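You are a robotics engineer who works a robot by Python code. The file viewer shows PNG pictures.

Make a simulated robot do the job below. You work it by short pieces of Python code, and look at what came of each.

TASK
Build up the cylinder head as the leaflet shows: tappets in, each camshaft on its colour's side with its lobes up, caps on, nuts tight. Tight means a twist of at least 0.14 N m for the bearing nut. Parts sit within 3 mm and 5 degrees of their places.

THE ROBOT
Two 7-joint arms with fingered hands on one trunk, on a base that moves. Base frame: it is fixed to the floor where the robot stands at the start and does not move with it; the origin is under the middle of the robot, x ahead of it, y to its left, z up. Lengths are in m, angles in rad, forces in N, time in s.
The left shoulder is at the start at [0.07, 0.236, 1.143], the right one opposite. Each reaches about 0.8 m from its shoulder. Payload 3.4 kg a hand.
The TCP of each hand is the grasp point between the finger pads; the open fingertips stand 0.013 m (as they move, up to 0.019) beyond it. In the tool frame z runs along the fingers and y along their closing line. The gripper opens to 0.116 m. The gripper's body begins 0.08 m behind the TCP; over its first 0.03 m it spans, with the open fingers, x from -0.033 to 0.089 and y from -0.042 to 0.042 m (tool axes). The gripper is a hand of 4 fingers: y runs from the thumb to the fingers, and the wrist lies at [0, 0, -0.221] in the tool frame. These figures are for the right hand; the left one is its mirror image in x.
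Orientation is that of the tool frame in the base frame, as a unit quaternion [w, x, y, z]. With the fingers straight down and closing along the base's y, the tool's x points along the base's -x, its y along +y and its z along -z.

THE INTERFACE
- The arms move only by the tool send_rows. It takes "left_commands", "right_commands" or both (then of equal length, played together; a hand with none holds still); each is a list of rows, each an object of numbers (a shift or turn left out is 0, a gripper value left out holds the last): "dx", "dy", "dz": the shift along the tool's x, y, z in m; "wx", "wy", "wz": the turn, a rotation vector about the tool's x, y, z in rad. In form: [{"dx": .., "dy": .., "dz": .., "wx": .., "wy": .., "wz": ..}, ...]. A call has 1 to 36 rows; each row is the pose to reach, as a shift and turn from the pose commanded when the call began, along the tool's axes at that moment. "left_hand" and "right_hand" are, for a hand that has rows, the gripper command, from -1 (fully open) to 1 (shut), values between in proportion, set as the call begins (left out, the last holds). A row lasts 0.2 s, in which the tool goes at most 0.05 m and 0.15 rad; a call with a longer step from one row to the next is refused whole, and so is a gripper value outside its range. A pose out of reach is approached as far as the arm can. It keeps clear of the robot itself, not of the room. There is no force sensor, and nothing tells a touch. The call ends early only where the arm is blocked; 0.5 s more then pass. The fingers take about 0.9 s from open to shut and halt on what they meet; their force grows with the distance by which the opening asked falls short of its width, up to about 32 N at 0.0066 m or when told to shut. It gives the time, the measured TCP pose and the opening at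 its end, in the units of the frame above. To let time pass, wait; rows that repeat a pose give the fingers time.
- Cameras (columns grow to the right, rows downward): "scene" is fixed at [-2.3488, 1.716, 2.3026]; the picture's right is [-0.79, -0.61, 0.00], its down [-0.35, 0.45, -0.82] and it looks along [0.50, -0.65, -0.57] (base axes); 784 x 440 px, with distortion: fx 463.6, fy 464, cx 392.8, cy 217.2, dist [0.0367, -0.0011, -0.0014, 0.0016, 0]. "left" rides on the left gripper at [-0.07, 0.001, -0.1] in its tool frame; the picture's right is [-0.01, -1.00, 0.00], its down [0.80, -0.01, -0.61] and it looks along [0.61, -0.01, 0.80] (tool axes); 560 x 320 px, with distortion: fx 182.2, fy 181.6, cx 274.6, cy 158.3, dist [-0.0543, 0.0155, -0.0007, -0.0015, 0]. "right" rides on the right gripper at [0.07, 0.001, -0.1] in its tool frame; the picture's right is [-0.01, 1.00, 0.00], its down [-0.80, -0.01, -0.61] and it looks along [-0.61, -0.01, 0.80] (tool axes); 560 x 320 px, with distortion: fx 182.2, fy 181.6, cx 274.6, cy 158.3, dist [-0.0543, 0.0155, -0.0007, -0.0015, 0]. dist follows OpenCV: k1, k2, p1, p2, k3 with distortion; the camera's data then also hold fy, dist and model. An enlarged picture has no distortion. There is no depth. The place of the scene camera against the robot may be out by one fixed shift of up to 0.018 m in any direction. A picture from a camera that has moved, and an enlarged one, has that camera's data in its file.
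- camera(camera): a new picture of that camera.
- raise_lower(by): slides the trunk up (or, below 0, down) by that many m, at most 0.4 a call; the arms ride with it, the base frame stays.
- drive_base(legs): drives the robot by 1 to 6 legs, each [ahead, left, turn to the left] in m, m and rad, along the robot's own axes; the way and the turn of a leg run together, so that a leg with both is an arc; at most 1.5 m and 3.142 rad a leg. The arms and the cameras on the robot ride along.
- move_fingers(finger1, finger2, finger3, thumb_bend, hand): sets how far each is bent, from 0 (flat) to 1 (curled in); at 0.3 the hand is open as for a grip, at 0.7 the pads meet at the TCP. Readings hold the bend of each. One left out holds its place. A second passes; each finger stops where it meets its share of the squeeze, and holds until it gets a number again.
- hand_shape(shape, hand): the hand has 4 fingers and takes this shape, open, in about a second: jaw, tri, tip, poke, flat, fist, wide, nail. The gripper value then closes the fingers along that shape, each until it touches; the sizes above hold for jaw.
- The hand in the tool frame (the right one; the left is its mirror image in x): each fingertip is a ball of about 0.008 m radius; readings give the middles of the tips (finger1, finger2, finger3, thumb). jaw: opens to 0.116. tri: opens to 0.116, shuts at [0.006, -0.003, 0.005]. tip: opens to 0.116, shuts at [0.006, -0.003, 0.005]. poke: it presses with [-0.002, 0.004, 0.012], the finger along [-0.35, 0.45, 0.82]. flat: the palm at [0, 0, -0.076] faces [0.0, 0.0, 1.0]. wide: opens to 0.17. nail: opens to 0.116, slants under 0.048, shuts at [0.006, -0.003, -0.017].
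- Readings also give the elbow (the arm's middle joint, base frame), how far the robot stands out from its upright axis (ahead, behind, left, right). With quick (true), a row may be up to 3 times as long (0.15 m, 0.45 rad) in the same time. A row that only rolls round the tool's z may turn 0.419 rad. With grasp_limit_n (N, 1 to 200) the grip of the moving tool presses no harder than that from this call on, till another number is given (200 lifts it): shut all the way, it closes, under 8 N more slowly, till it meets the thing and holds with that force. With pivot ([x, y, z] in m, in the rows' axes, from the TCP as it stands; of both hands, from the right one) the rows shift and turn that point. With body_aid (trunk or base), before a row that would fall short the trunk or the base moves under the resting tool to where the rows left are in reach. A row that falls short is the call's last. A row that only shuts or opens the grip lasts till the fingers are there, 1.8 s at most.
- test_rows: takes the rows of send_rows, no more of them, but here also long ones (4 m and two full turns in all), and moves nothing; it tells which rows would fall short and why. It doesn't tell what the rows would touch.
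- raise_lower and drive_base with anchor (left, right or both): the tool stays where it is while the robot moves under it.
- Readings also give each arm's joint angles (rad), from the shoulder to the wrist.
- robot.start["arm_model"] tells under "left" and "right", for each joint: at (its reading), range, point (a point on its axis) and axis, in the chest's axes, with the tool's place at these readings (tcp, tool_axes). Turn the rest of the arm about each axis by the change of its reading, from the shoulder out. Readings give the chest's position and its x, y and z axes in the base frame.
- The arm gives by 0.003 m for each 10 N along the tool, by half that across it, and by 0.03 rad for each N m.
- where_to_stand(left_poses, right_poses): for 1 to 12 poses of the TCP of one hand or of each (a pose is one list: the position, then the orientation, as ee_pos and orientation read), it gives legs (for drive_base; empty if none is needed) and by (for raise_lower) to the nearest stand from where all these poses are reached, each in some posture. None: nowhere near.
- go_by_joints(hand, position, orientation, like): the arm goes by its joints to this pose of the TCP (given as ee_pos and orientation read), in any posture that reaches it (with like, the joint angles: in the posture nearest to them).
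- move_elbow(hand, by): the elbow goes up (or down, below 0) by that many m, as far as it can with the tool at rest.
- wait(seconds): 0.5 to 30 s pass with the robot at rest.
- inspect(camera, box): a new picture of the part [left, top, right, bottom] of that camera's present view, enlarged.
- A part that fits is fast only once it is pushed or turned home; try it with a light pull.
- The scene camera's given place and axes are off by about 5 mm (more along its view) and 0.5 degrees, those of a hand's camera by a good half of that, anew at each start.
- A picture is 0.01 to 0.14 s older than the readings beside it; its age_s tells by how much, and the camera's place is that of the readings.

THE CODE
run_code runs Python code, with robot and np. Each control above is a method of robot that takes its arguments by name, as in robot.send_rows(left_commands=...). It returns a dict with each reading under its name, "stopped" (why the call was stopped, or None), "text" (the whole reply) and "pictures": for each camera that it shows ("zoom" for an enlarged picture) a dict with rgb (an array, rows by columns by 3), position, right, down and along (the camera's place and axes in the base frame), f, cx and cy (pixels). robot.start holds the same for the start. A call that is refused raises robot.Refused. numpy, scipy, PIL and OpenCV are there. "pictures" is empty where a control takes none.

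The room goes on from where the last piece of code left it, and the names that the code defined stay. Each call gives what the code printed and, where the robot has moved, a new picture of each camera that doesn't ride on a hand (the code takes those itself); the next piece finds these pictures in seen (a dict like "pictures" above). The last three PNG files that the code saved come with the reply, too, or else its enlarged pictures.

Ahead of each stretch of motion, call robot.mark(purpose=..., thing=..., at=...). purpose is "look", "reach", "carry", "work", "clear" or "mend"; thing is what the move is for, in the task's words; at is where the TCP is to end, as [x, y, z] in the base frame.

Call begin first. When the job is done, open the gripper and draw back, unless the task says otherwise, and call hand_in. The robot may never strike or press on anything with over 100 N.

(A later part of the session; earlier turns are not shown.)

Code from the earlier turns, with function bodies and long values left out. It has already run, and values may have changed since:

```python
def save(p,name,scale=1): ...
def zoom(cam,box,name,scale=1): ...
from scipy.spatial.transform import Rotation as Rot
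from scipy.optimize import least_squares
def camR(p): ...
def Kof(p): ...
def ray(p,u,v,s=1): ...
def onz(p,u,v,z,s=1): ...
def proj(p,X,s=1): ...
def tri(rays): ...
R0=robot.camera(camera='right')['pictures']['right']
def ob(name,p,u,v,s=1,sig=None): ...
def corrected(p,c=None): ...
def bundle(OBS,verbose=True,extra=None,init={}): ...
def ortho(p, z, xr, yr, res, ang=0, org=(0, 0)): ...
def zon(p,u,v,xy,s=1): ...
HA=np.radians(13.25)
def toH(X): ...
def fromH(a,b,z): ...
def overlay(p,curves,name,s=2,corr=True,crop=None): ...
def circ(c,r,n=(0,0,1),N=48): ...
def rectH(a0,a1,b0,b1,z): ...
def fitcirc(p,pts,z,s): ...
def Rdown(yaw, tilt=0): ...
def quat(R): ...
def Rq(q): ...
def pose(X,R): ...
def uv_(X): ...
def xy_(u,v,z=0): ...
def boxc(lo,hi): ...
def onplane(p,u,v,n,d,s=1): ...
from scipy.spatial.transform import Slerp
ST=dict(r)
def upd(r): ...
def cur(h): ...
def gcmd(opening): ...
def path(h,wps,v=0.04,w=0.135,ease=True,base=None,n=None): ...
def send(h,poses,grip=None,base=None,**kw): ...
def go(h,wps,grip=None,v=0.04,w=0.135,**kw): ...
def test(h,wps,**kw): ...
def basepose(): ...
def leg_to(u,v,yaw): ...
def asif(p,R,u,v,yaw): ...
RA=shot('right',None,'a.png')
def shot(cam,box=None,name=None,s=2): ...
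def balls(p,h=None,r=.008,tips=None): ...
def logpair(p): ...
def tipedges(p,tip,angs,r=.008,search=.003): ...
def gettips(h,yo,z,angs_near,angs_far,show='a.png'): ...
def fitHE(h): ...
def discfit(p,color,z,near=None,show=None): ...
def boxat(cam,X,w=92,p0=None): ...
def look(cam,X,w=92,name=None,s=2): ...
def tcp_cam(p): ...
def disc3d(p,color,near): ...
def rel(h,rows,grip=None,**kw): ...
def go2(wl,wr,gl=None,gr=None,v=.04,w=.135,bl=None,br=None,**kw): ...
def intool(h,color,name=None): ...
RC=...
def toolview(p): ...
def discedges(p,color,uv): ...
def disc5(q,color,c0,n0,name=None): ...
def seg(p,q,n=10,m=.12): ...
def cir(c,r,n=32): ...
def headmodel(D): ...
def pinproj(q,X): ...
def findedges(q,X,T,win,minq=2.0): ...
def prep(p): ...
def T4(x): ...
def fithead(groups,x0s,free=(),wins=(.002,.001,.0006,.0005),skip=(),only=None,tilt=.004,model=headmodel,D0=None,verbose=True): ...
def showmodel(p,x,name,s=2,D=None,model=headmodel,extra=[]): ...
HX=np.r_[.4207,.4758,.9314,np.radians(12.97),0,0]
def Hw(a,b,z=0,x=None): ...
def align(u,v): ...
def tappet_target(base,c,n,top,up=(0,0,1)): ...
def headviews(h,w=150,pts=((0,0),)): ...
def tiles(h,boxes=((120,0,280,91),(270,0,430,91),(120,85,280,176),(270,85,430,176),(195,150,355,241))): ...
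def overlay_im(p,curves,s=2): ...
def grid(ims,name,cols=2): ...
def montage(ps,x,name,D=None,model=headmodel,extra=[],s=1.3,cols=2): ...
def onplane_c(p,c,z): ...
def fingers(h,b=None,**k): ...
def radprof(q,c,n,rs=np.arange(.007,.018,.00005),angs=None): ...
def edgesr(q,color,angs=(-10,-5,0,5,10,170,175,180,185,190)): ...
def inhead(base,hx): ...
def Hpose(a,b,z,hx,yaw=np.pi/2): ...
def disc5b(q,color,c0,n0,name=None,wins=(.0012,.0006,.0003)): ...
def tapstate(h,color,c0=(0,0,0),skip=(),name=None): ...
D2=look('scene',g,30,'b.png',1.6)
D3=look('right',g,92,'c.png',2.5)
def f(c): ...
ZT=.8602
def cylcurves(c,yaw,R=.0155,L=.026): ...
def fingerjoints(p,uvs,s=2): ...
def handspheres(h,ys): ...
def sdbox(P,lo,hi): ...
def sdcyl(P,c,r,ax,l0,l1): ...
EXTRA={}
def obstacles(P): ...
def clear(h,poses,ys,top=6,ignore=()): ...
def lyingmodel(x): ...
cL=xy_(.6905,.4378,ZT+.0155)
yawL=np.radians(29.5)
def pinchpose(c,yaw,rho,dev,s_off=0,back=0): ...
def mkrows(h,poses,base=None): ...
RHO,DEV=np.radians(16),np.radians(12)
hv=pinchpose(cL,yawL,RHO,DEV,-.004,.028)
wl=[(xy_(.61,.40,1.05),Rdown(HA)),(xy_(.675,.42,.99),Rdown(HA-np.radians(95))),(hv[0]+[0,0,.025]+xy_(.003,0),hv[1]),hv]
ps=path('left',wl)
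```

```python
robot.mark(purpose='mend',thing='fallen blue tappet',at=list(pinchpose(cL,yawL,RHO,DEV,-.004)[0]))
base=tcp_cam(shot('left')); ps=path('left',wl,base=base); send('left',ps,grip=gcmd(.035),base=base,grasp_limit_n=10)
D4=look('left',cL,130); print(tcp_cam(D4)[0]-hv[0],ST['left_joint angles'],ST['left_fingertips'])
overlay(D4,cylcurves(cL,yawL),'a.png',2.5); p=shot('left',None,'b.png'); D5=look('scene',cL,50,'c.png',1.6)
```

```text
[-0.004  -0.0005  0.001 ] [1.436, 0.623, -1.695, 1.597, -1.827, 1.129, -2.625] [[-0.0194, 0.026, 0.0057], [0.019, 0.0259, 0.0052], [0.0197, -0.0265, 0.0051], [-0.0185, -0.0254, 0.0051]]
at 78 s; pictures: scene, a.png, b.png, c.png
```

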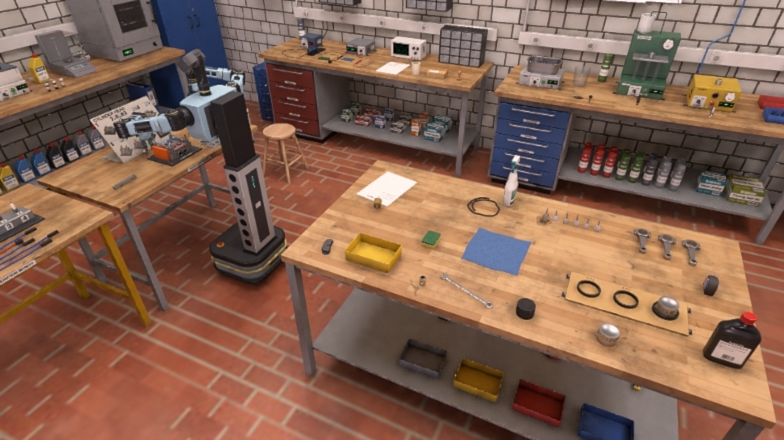

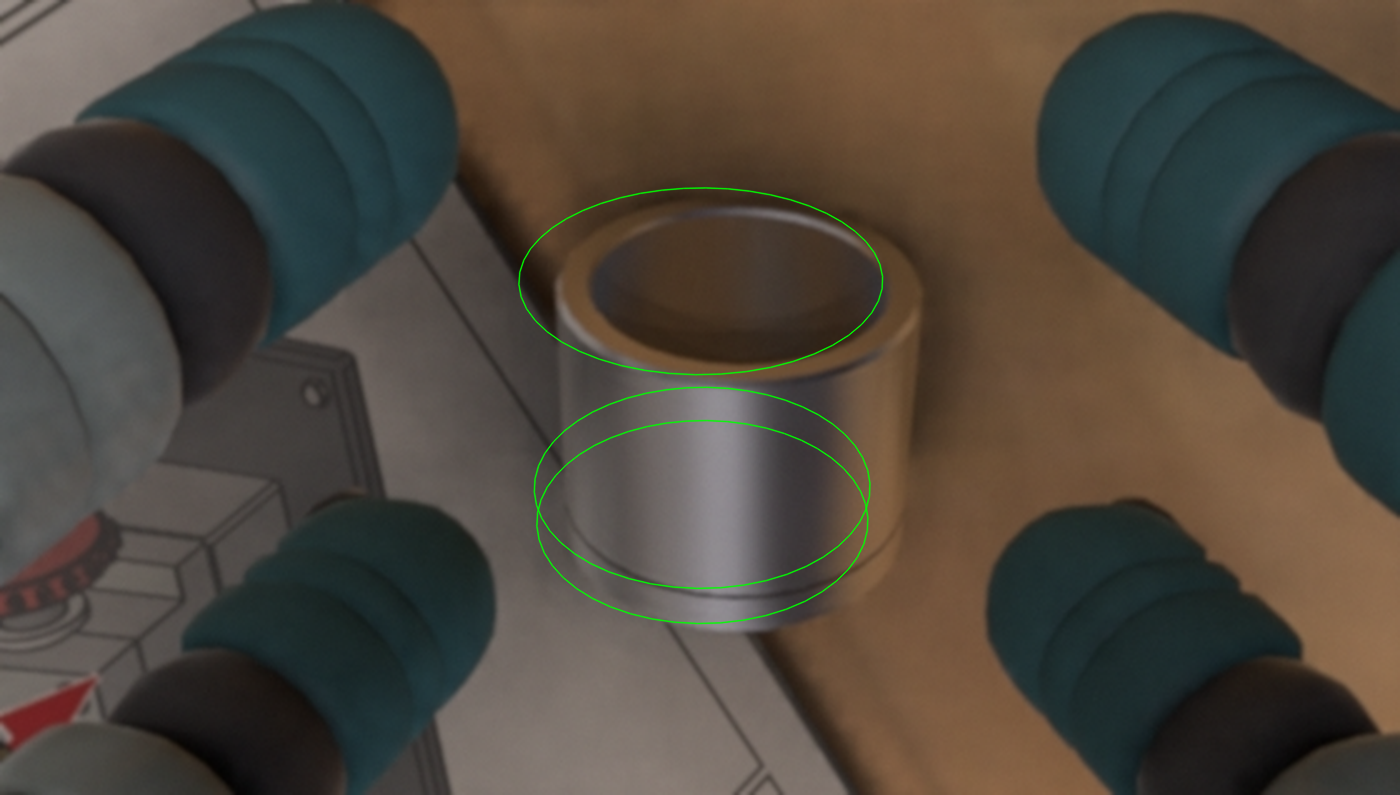

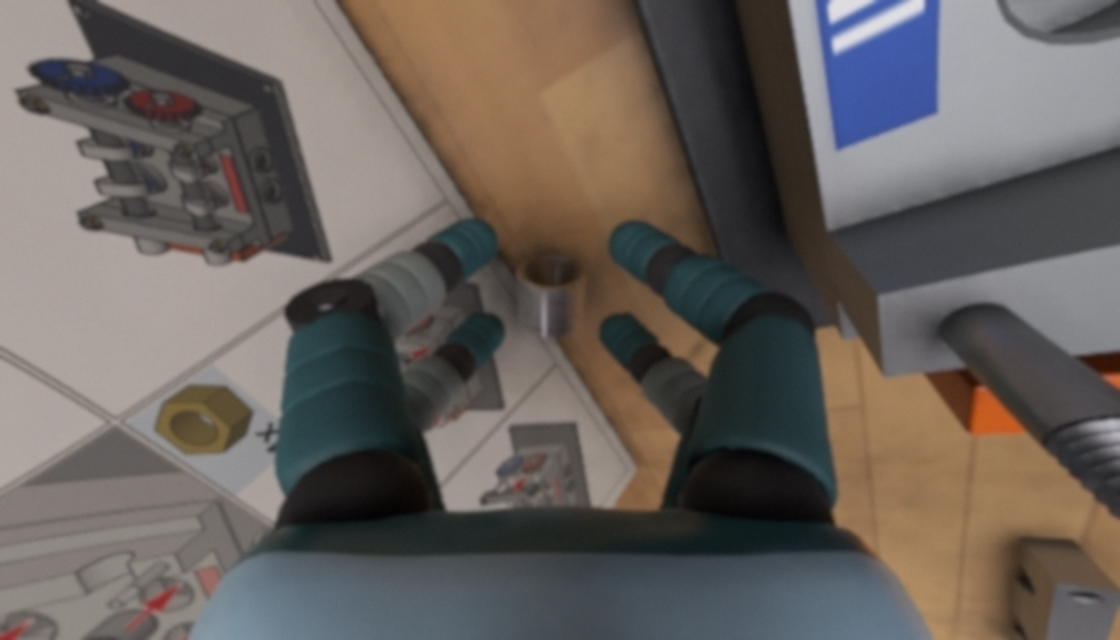

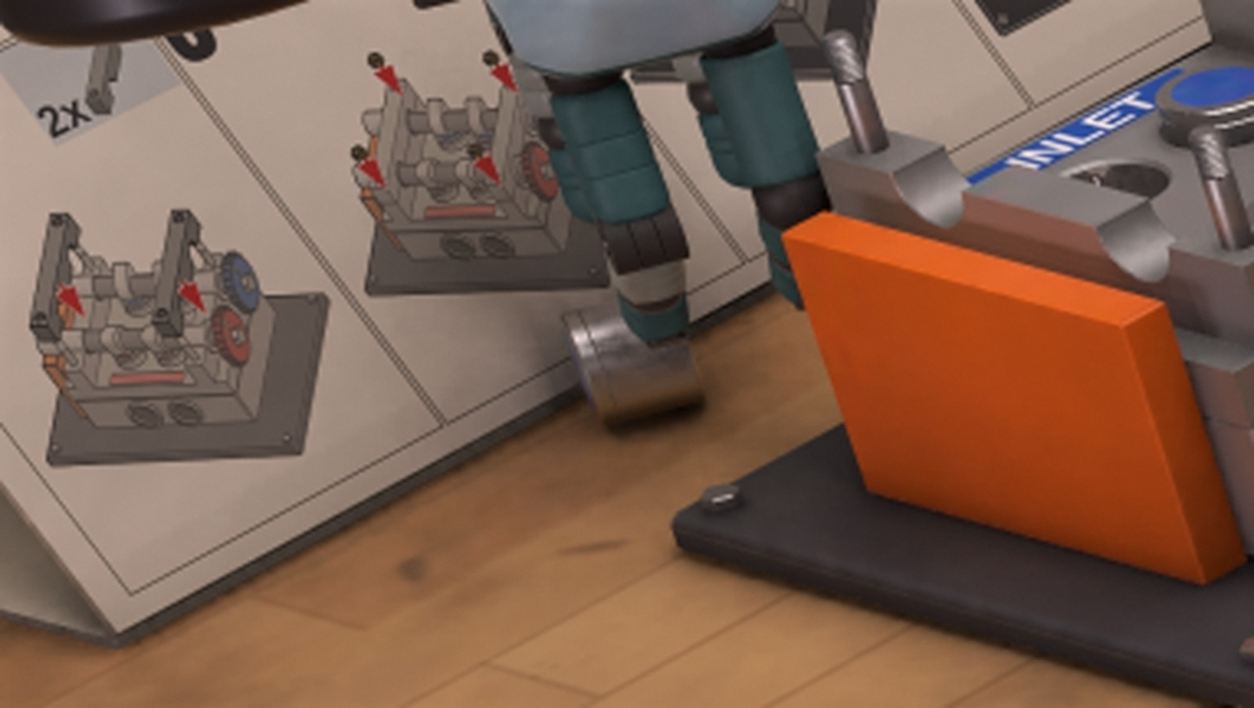

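```python
def fitlying(p,sil,groove,x0,s=2.5):
    q=toolview(p)
    def parts(x): ax=np.array([1,x[3],x[4]]);ax/=np.linalg.norm(ax);return x[:3],ax
    def f(x):
        c,ax=parts(x);out=[]
        for uv in sil:
            o,r=ray(q,*uv,s);n=np.cross(r,ax);n/=np.linalg.norm(n);out.append(abs((c-o)@n)-.0155)
        for uv in groove:
            o,r=ray(q,*uv,s);g=c+ax*.009;X=o+r*((g-o)@ax)/(r@ax);out.append(np.linalg.norm(X-g)-.0155)
        return np.r_[np.array(out)/.0001,x[4]/.01]
    s_=least_squares(f,np.r_[x0,0,0],x_scale=[.001]*3+[.02]*2);print(np.round(s_.fun*.1,2));return parts(s_.x)
ct,axt=fitlying(D4,[(556,300),(568,510),(921,300),(904,520)],[(737,597),(600,552),(880,556)],[.023,0,.038]); print(ct,axt)
base=tcp_cam(D4); cw=base[0]+base[1]@ct; aw=uv_(base[1]@axt); print(uv_(cw),np.degrees(np.arctan2(aw[0],aw[1])))
overlay(toolview(D4),[circ(ct+axt*d,.0155,axt) for d in (-.013,.009,.013)],'a.png',2.5)
```

```text
[ 0.09  0.08 -0.13 -0.11 -0.06 -0.2   0.32 -0.05]
[0.0243 0.0002 0.0383] [ 1.      0.0013 -0.0051]
[0.6872 0.4394 0.8763] 29.543143399665986
at 78 s; pictures: a.png
```

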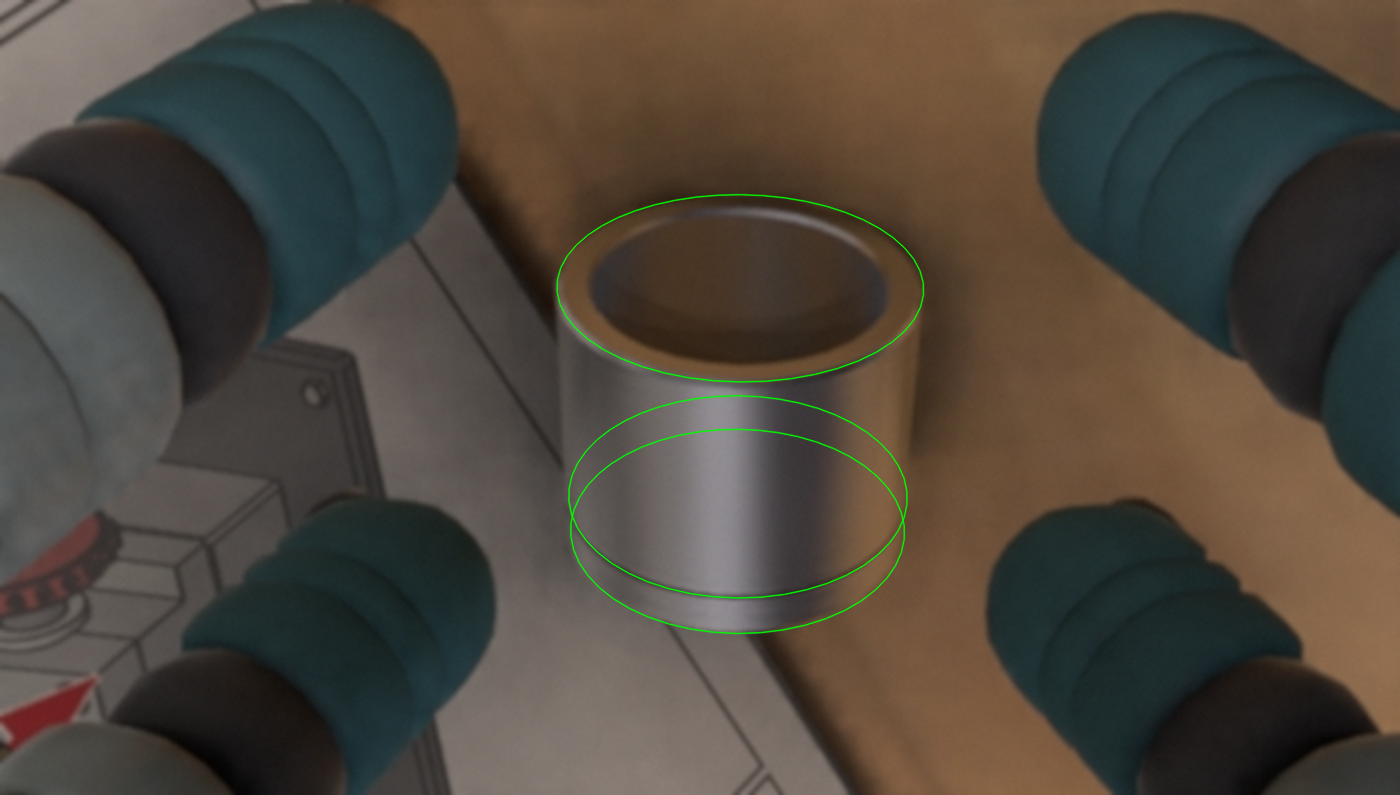

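```python
rel('left',[(.0008,.0002,.012),(.0012,.0002,.022),(.0012,.0002,.0284)])
D6=look('left',cw,130); overlay(toolview(D6),[circ(np.array([.023,0,.0099])+axt*d,.0155,axt) for d in (-.013,.009,.013)],'a.png',2.5); print(ST['left_fingertips'])
D5=look('scene',cL,40,'b.png',1.6)
```

```text
[[-0.0194, 0.026, 0.0057], [0.019, 0.0259, 0.0052], [0.0197, -0.0265, 0.0051], [-0.0185, -0.0254, 0.0051]]
at 79 s; pictures: scene, a.png, b.png
```

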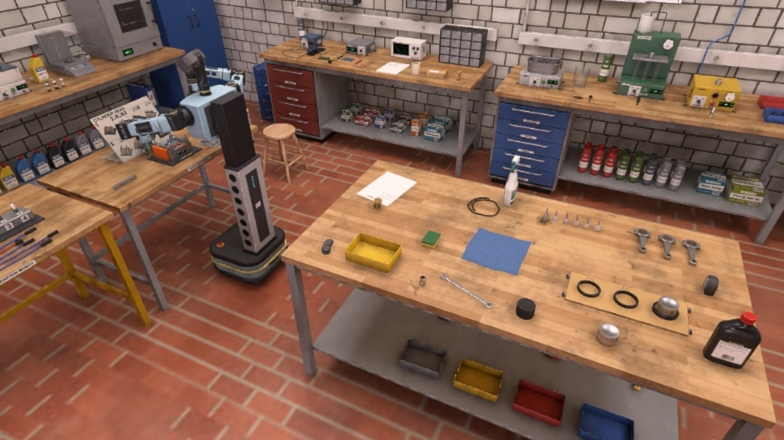

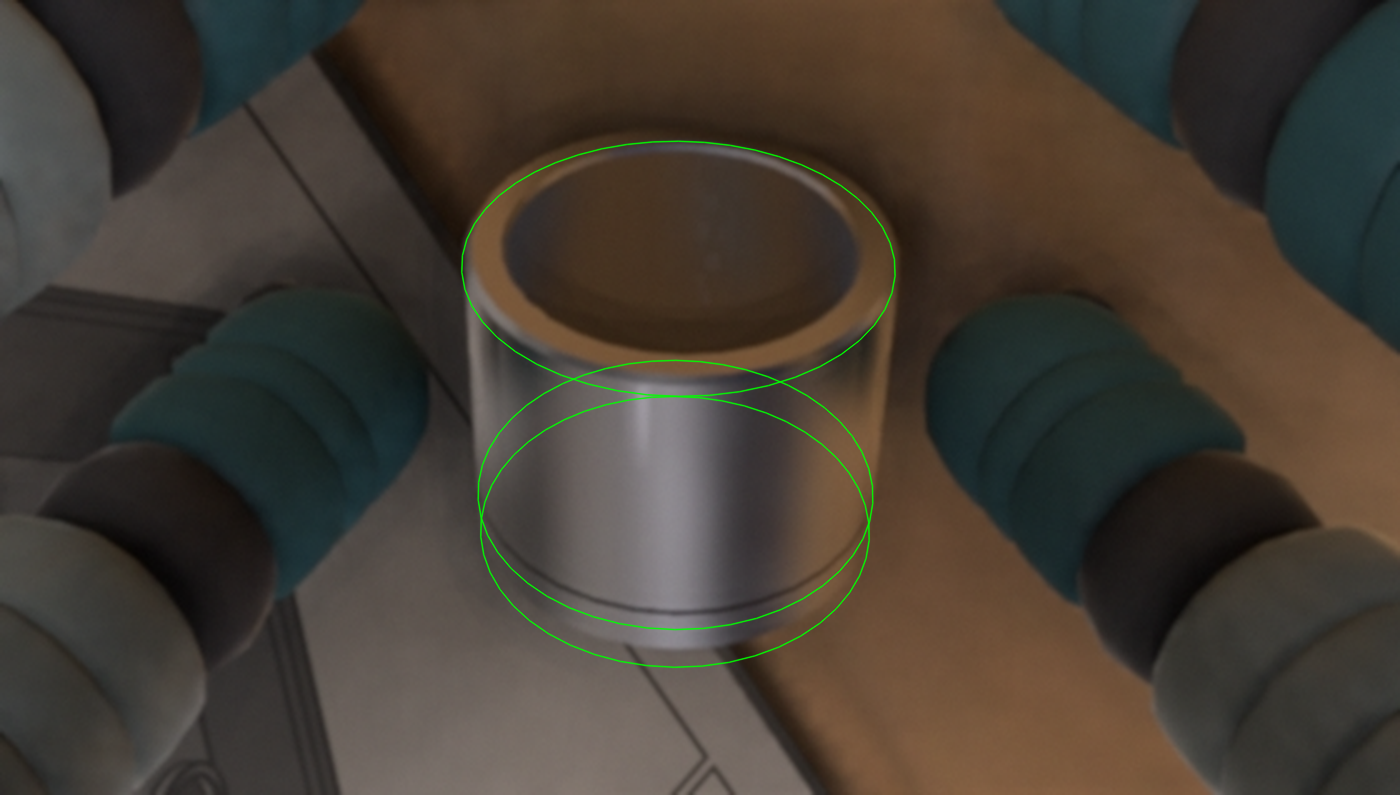

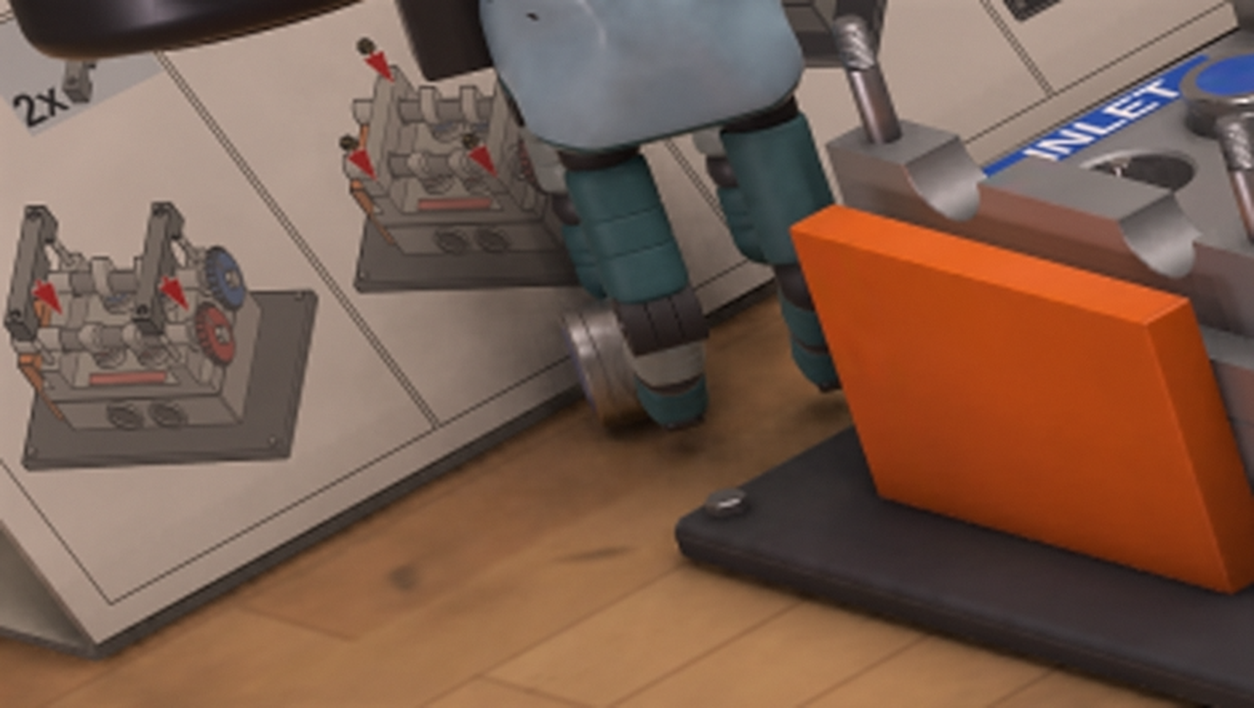

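```python
print(fitlying(D6,[(467,280),(481,520),(899,280),(876,520)],[(677,612),(540,572),(830,565)],[.023,0,.01]))
rel('left',[(0,0,0)],grip=1,grasp_limit_n=10); print(ST['left_fingertips'],ST['left_bend'],ST['left_opening'],ST['time_s'])
D6=look('left',cw,130,'a.png',2.5)
```

```text
[-0.09  0.07 -0.05  0.1   0.06 -0.   -0.09 -0.02]
(array([ 0.0207, -0.0003,  0.0095]), array([ 1.    ,  0.0042, -0.0021]))
[[-0.0194, 0.0054, 0.003], [0.0186, 0.0202, 0.0036], [0.0191, -0.0202, 0.0038], [-0.0178, -0.0062, 0.0032]] [0.72, 0.62, 0.62, 0.73] 0.009 83.9
at 84 s; pictures: scene, a.png
```

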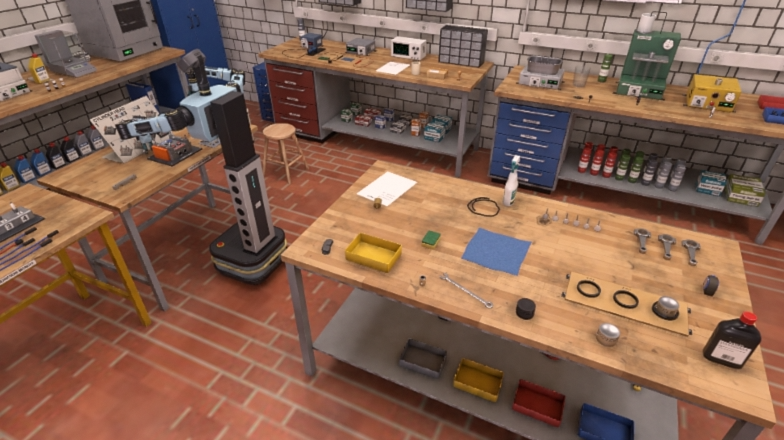

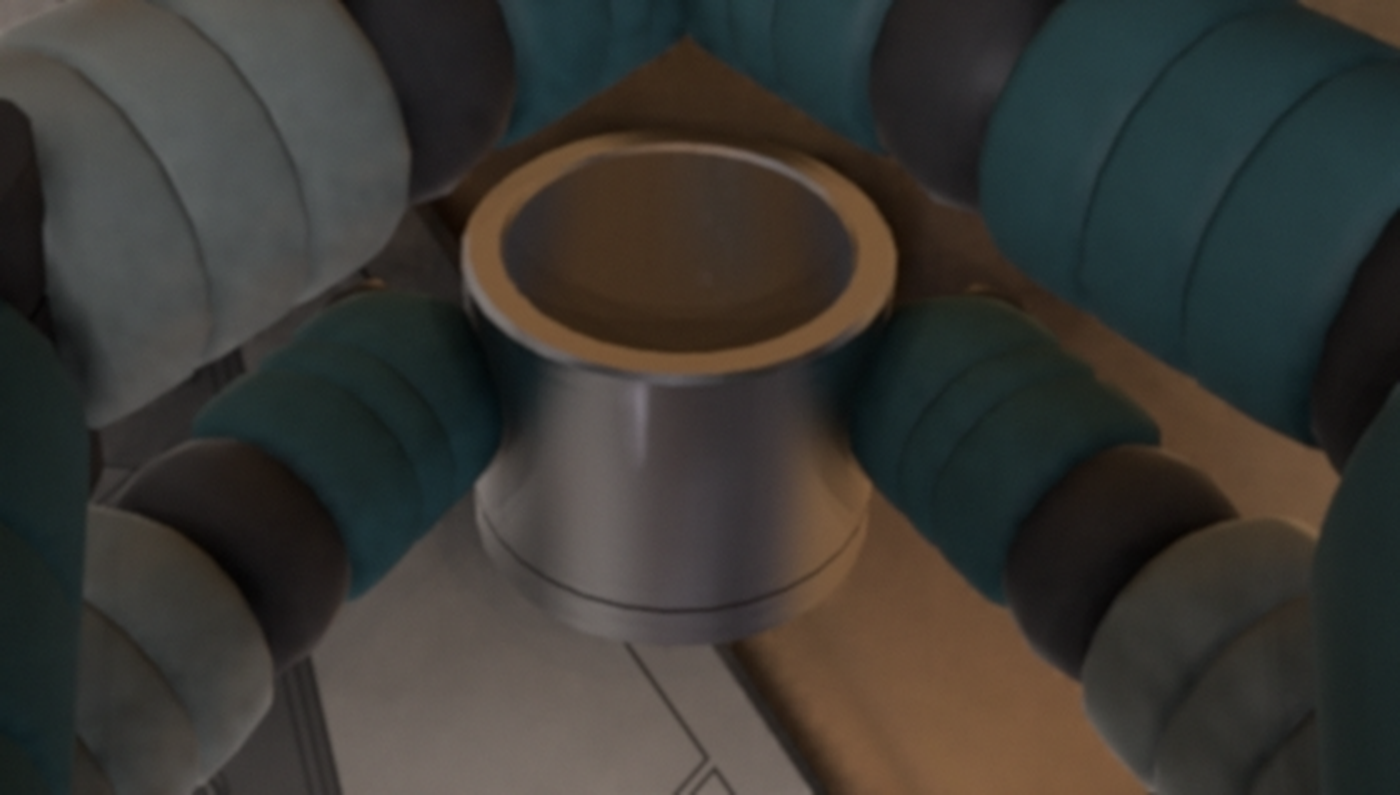

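```python
ct,axt=fitlying(D6,[(463,260),(476,520),(897,265),(872,510)],[(675,610),(540,570),(830,560)],[.021,0,.01]);print(ct,axt)
base=tcp_cam(D6); cw=base[0]+base[1]@ct; print(uv_(cw))
Rm=Rdown(HA-np.pi/2)
def hold(c,R,ct): return c-R@ct,R
P1=xy_(.63,.58,cw[2])
Rmid=Slerp([0,1],Rot.from_matrix(np.array([base[1],Rm])))(.5).as_matrix()
wl=[hold(cw+xy_(-.004,0,.012),base[1],ct),hold(xy_(.672,.50,cw[2]+.02),Rmid,ct),hold(P1+[0,0,.015]+xy_(.005,-.01),Rm,ct),hold(P1+[0,0,.0005],Rm,ct)]
ps=path('left',wl,v=.025,base=base); print(len(ps)); clear('left',ps,[.006,.02,.02,.006]); test('left',wl)
```

```text
[-0.06  0.11 -0.1   0.1   0.12 -0.12 -0.04 -0.01]
[ 0.0206 -0.      0.0097] [ 0.9999  0.012  -0.0012]
[0.6878 0.4369 0.8761]
8
clear mm: [('stud', 10.9, 'palm', 0), ('wallL', 13.1, 'th_2', 0), ('bench', 13.1, 'f1_0', 7), ('leaflet', 16.4, 'f2_0', 0), ('body', 16.9, 'th_1', 0), ('plate', 26.8, 'th_0', 5)]
every row is in reach
left fingertips at the last pose, as now bent (base frame): [[0.494, 0.671, 0.882], [0.5, 0.712, 0.881], [0.461, 0.702, 0.881], [0.483, 0.67, 0.882]]
at 86 s; pictures: scene
```

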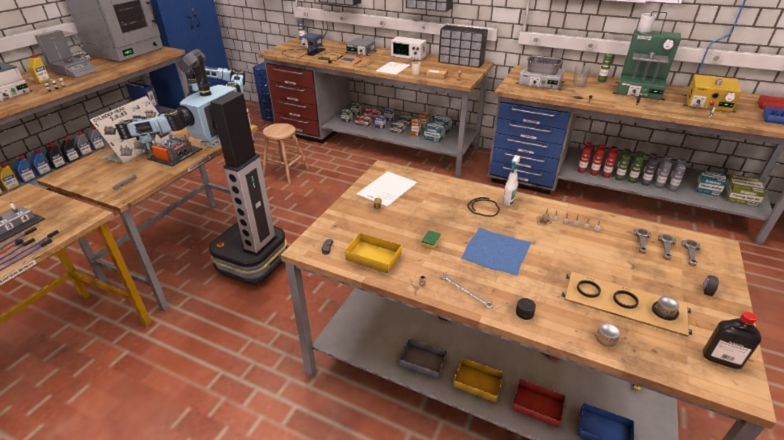

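```python
clear('left',path('left',wl,v=.005,w=.03,base=base),[.006,.02,.02,.006])
robot.mark(purpose='mend',thing='fallen blue tappet',at=list(wl[-1][0]))
send('left',ps,base=base)
D7=look('left',P1,130); overlay(toolview(D7),[circ(ct+axt*d,.0155,axt) for d in (-.013,.009,.013)],'a.png',2.5); print(ST['left_fingertips'],tcp_cam(D7)[0]-wl[-1][0],ST['left_joint angles'])
D8=look('scene',P1,40,'b.png',1.6)
```

```text
clear mm: [('leaflet', 8.0, 'f2_0', 0), ('bench', 9.8, 'f3_0', 0), ('stud', 10.6, 'palm', 3), ('wallL', 11.7, 'palm', 0), ('body', 16.3, 'th_1', 4), ('plate', 26.6, 'th_0', 26)]
[[-0.0193, 0.0065, 0.0054], [0.0193, 0.0064, 0.0039], [0.0192, -0.0061, 0.0028], [-0.0181, -0.0042, 0.0043]] [-0.0013 -0.0018 -0.0017] [1.398, 0.84, -1.693, 1.55, -1.681, 1.312, -2.412]
at 89 s; pictures: scene, a.png, b.png
```

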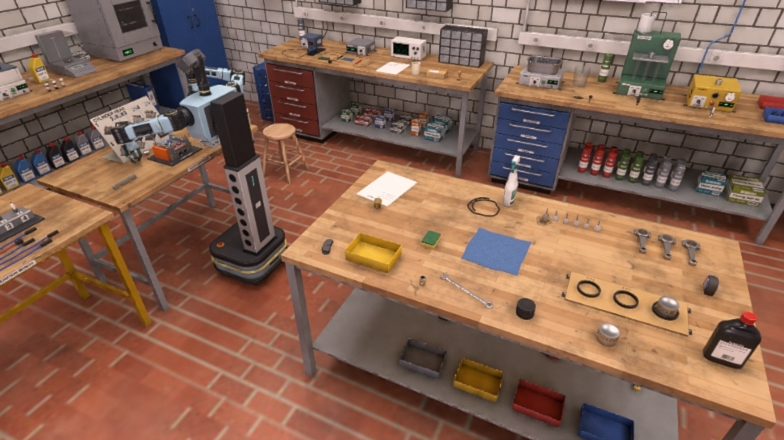

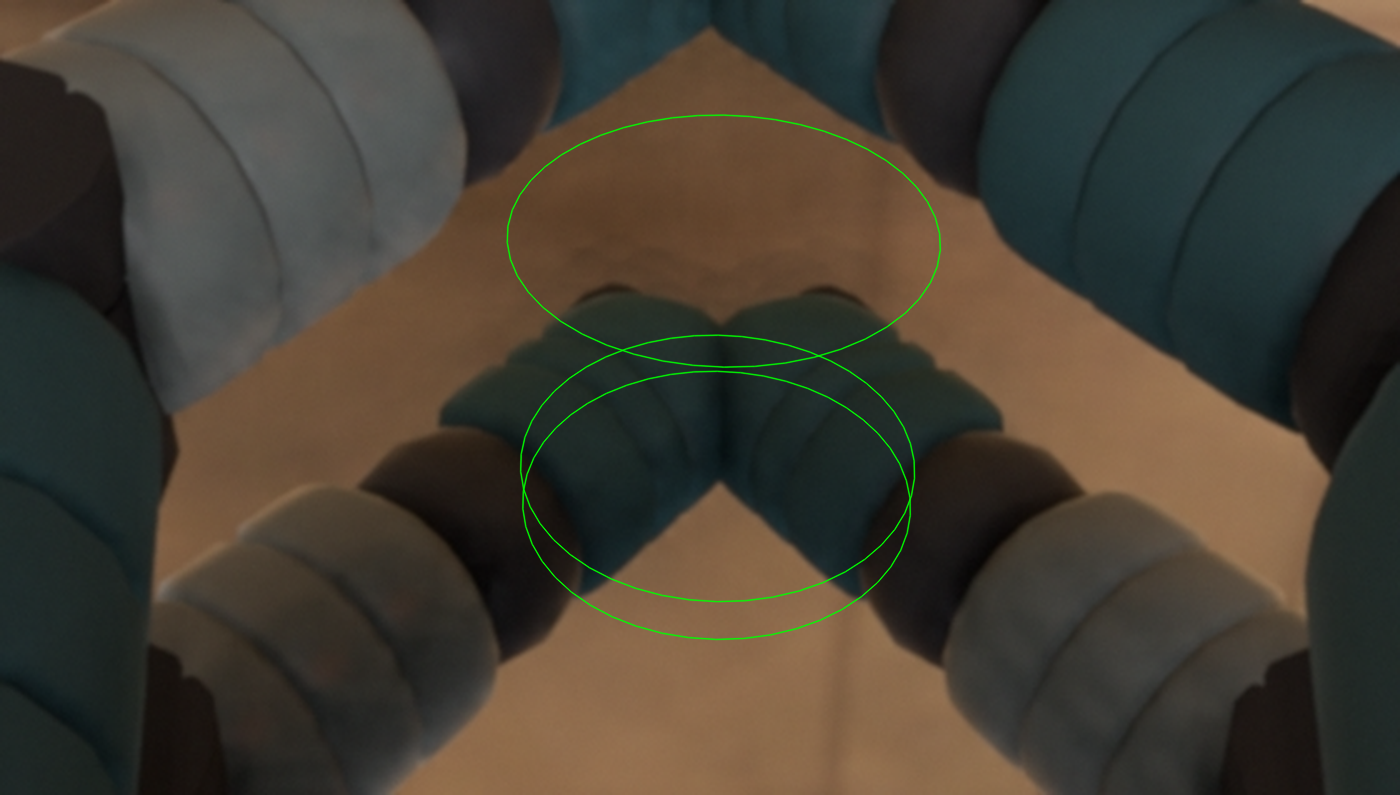

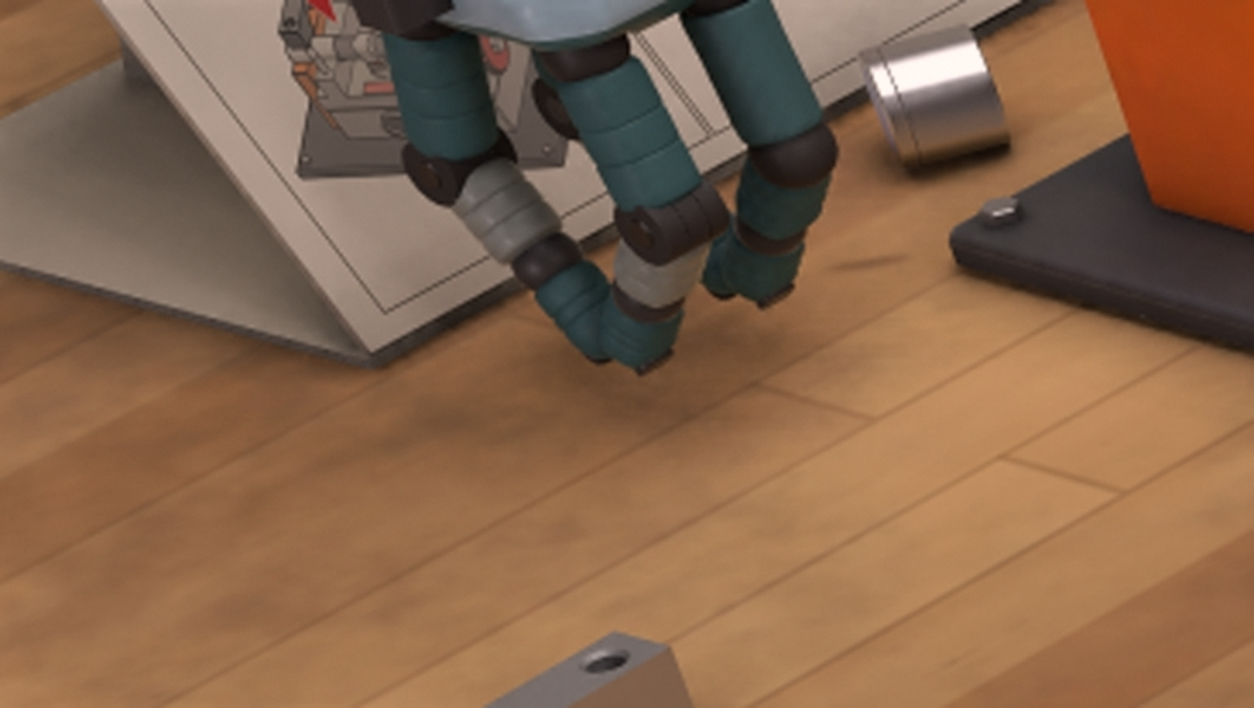

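```python
D9=look('scene',cL,30); D10=look('right',cL,92)
grid([overlay_im(D2,cylcurves(cL,yawL),1.4)[150:550,400:1000],overlay_im(D9,cylcurves(cL,yawL),1.4)[150:550,300:900],overlay_im(D3,cylcurves(cL,yawL),2)[100:500,300:900],overlay_im(D10,cylcurves(cL,yawL),2)[100:500,300:900]],'a.png')
p=shot('left',None,'b.png')
```

```text
at 89 s; pictures: a.png, b.png
```

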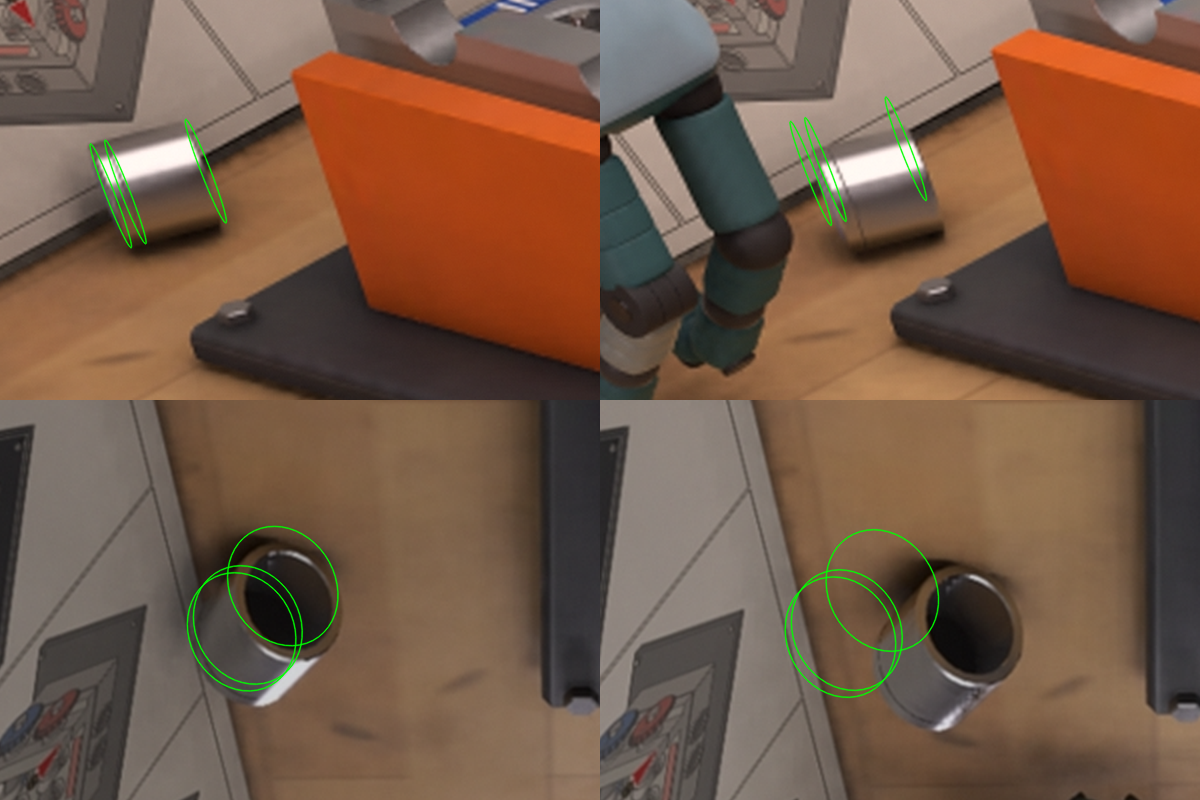

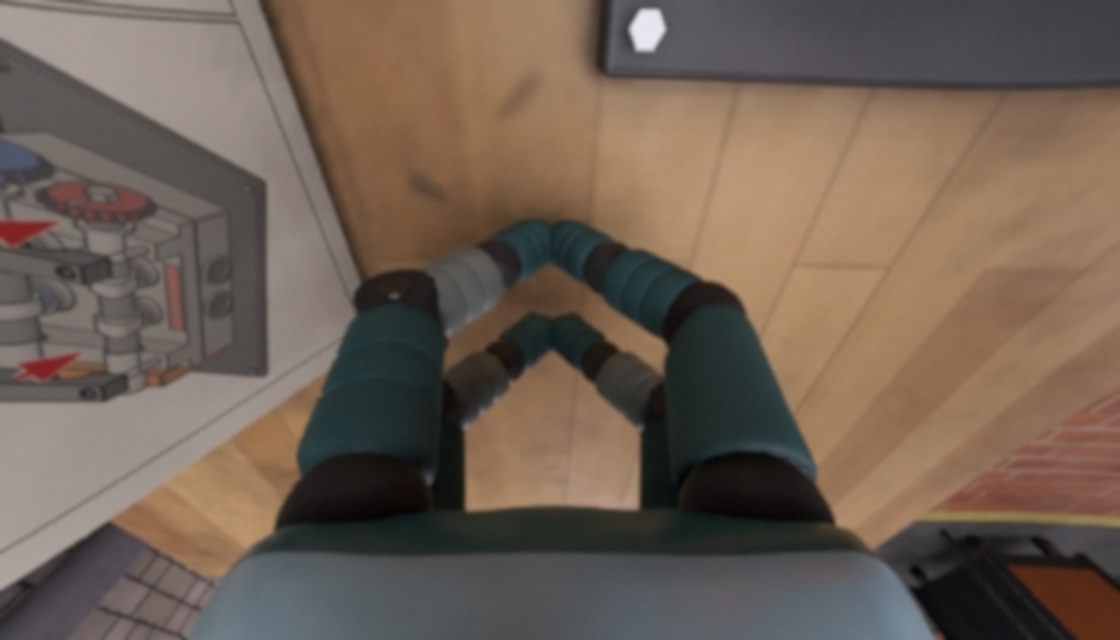

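```python
def fitlying_w(obs,x0):
    def f(x):
        c=xy_(x[0],x[1],ZT+.0155);ax=xy_(np.sin(x[2]),np.cos(x[2]));out=[]
        for p,s,uv,d in obs: out+=list((proj(corrected(p),c+ax*d,s)[0]-uv)/s/p['f']*np.linalg.norm(c-p['position'])*1000)
        return out
    s=least_squares(f,x0,x_scale=[.001,.001,.02]);print(np.round(s.fun,1));return s.x
# middles of the two ends, before and now
xa=fitlying_w([(D2,1.4,(400+108,150+197),.013),(D2,1.4,(400+205,150+172),-.013),(D3,2,(300+288,100+199),-.013),(D3,2,(300+250,100+246),.013)],[.69,.44,.5])
xb=fitlying_w([(D9,1.4,(300+237,150+203),.013),(D9,1.4,(300+326,150+180),-.013),(D10,2,(300+368,100+224),-.013),(D10,2,(300+333,100+270),.013)],[.67,.44,.5])
print(xa,xb)
cL2=xy_(.689+xb[0]-xa[0],.4383+xb[1]-xa[1],ZT+.0155);yawL2=yawL+xb[2]-xa[2];print(uv_(cL2),np.degrees(yawL2))
def slantpose(c,yaw,psi,rho=0,s_off=0,deep=.001,back=0):
    ax=xy_(np.sin(yaw),np.cos(yaw)); e=xy_(np.cos(yaw),-np.sin(yaw)); z=np.sin(rho)*e-np.cos(rho)*np.array([0,0,1.]); R=np.array([ax,np.cross(z,ax),z]).T
    X=c+ax*s_off+z*deep; R=R@Rot.from_euler('y',-psi).as_matrix()
    return X-R@np.array([.019,0,.0045+back]),R
for psi in (45,55,65):
  for rho in (0,8,14):
    P_=slantpose(cL2,yawL2,np.radians(psi),np.radians(rho),.001); print(psi,rho,uv_(P_[0]-P_[1][:,2]*.221),end=' '); clear('left',[P_],[.026]*4,top=3)
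```

```text
[-0.5  1.5 -1.3  1.3  0.5 -2.6  0.2 -2.8]
[-1.8  2.  -0.4  0.4  0.7 -3.1  0.4 -2.7]
[0.6887 0.4408 0.4897] [0.6681 0.4506 0.4301]
[0.6684 0.4481 0.8757] 26.08658472330109
45 0 [0.733  0.5802 1.0476] clear mm: [('leaflet', -2.9, 'f2_1', 0), ('bench', 6.1, 'f2_0', 0), ('plate', 17.8, 'f3_0', 0)]
45 8 [0.7115 0.5907 1.0459] clear mm: [('bench', 2.5, 'f3_0', 0), ('leaflet', 3.9, 'f2_1', 0), ('plate', 15.4, 'f3_0', 0)]
45 14 [0.6957 0.5984 1.0425] clear mm: [('bench', -0.1, 'f3_0', 0), ('leaflet', 9.0, 'f2_1', 0), ('plate', 13.9, 'f3_0', 0)]
55 0 [0.7452 0.6051 1.0196] clear mm: [('leaflet', -8.7, 'f2_1', 0), ('bench', 6.2, 'f2_0', 0), ('plate', 17.8, 'f3_0', 0)]
55 8 [0.7272 0.6139 1.0182] clear mm: [('leaflet', -2.6, 'f2_1', 0), ('bench', 2.6, 'f3_0', 0), ('plate', 15.6, 'f3_0', 0)]
55 14 [0.714  0.6204 1.0153] clear mm: [('bench', -0.0, 'f3_0', 0), ('leaflet', 2.0, 'f2_1', 0), ('plate', 14.7, 'f3_0', 0)]
65 0 [0.7551 0.6254 0.9872] clear mm: [('leaflet', -26.1, 'wrist', 0), ('bench', 6.3, 'f2_0', 0), ('plate', 17.6, 'f3_0', 0)]
65 8 [0.7412 0.6322 0.9861] clear mm: [('leaflet', -15.1, 'wrist', 0), ('bench', 2.7, 'f3_0', 0), ('plate', 15.9, 'f3_0', 0)]
65 14 [0.7309 0.6372 0.9839] clear mm: [('leaflet', -7.7, 'wrist', 0), ('bench', 0.0, 'f3_0', 0), ('plate', 15.5, 'f3_0', 0)]
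at 89 s; pictures: none, as the robot has not moved
```

```python
hv=slantpose(cL2,yawL2,0,0,0,.001,.032)
base=tcp_cam(D7)
wl=[(xy_(.64,.53,.918),Rm),(hv[0]+[0,0,.006]+xy_(0,.01),hv[1]),hv]
ps=path('left',wl,v=.03,base=base); clear('left',path('left',wl,v=.005,w=.03,base=base)+[slantpose(cL2,yawL2,0)],[.027]*4)
robot.mark(purpose='mend',thing='fallen blue tappet',at=list(slantpose(cL2,yawL2,0)[0]))
send('left',ps,grip=gcmd(.038),base=base)
D4=look('left',cL2,130); overlay(D4,cylcurves(cL2,yawL2),'a.png',2.5); print(ST['left_fingertips'])
```

```text
clear mm: [('plate', 1.0, 'th_0', 32), ('bench', 6.0, 'f1_0', 32), ('body', 8.0, 'th_1', 32), ('wallL', 8.2, 'th_1', 31), ('leaflet', 8.2, 'f2_0', 32), ('stud', 15.2, 'th_1', 31)]
[[-0.0187, 0.0275, 0.0048], [0.0187, 0.0271, 0.0041], [0.0191, -0.0271, 0.0045], [-0.0186, -0.0274, 0.0044]]
at 91 s; pictures: scene, a.png
```

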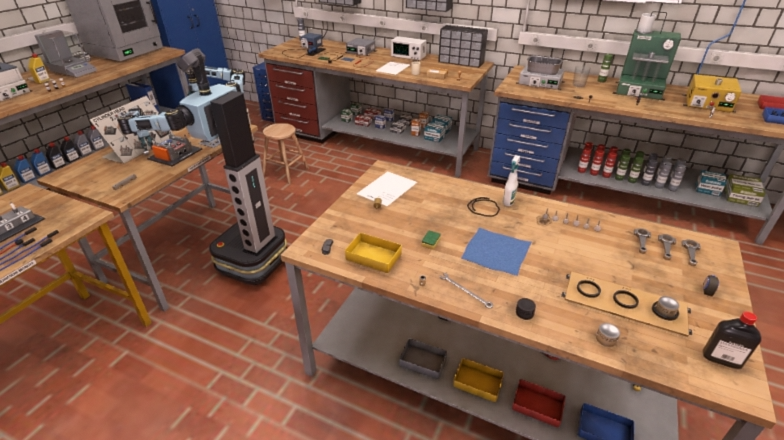

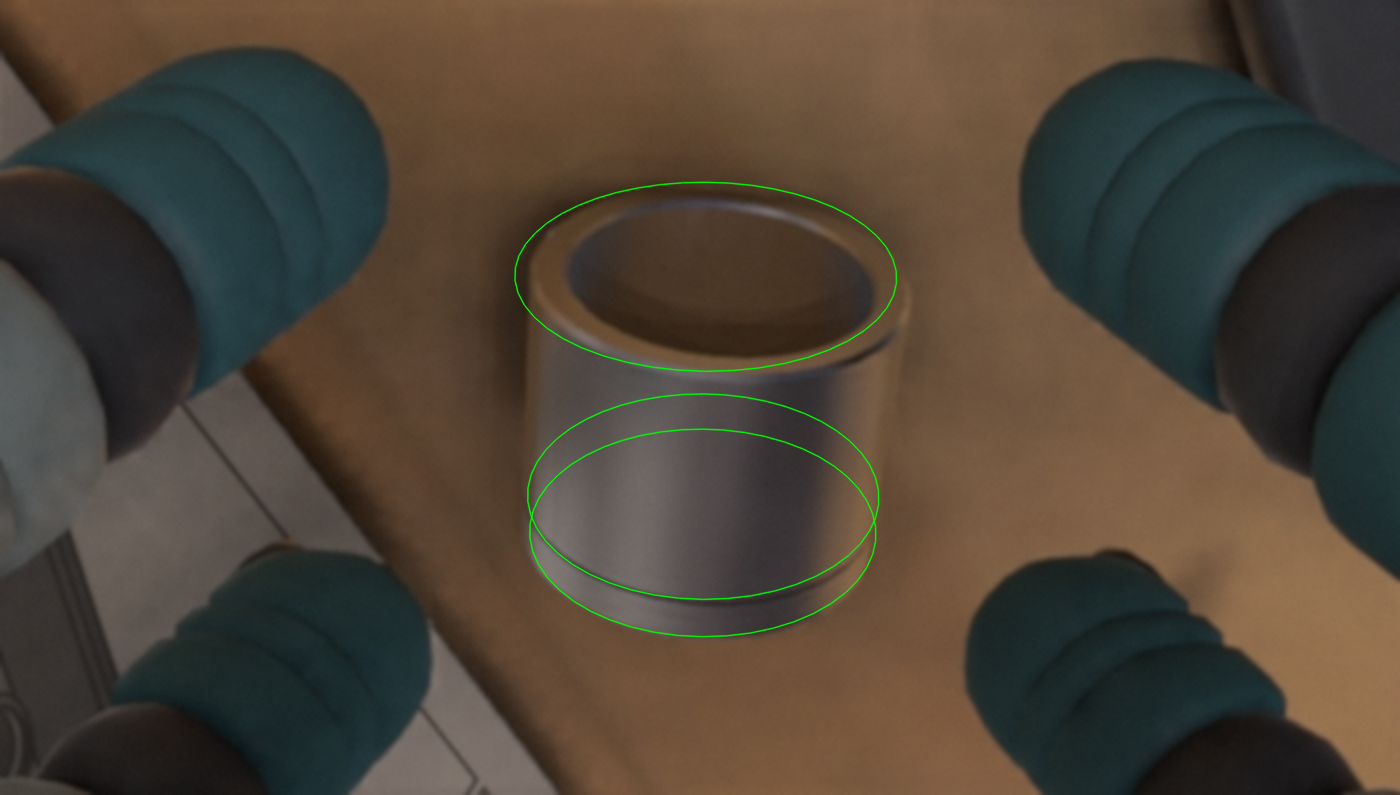

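```python
ct,axt=fitlying(D4,[(529,290),(529,500),(910,300),(879,520)],[(705,602),(570,552),(850,561)],[.019,0,.036]); print(ct,axt)
base=tcp_cam(D4); cw=base[0]+base[1]@ct; aw=uv_(base[1]@axt); yw=np.arctan2(aw[0],aw[1]); print(uv_(cw),np.degrees(yw))
tg=slantpose(cw,yw,0,0,.001,.0012); mid=slantpose(cw,yw,0,0,.001,.0012,.018)
clear('left',[tg],[.027]*4)
send('left',[mid,slantpose(cw,yw,0,0,.001,.0012,.006),tg],base=base)
D6=look('left',cw,130); overlay(toolview(D6),[circ(np.array([.018+d,0,.0033]),.0155,(1,0,0)) for d in (-.013,.009,.013)],'a.png',2.5); print(ST['left_fingertips'])
```

```text
[ 0.09  0.08 -0.05 -0.    0.24 -0.34 -0.04  0.17]
[ 0.0182 -0.0012  0.0375] [0.9988 0.0465 0.0165]
[0.6677 0.4484 0.8758] 28.817710947021865
clear mm: [('plate', -0.2, 'th_0', 0), ('bench', 5.9, 'f1_0', 0), ('body', 7.2, 'th_1', 0), ('wallL', 7.8, 'th_1', 0), ('leaflet', 8.8, 'f2_0', 0), ('stud', 15.5, 'th_1', 0)]
[[-0.0187, 0.0275, 0.0048], [0.0187, 0.0271, 0.0041], [0.0191, -0.0271, 0.0045], [-0.0186, -0.0274, 0.0044]]
at 92 s; pictures: scene, a.png
```

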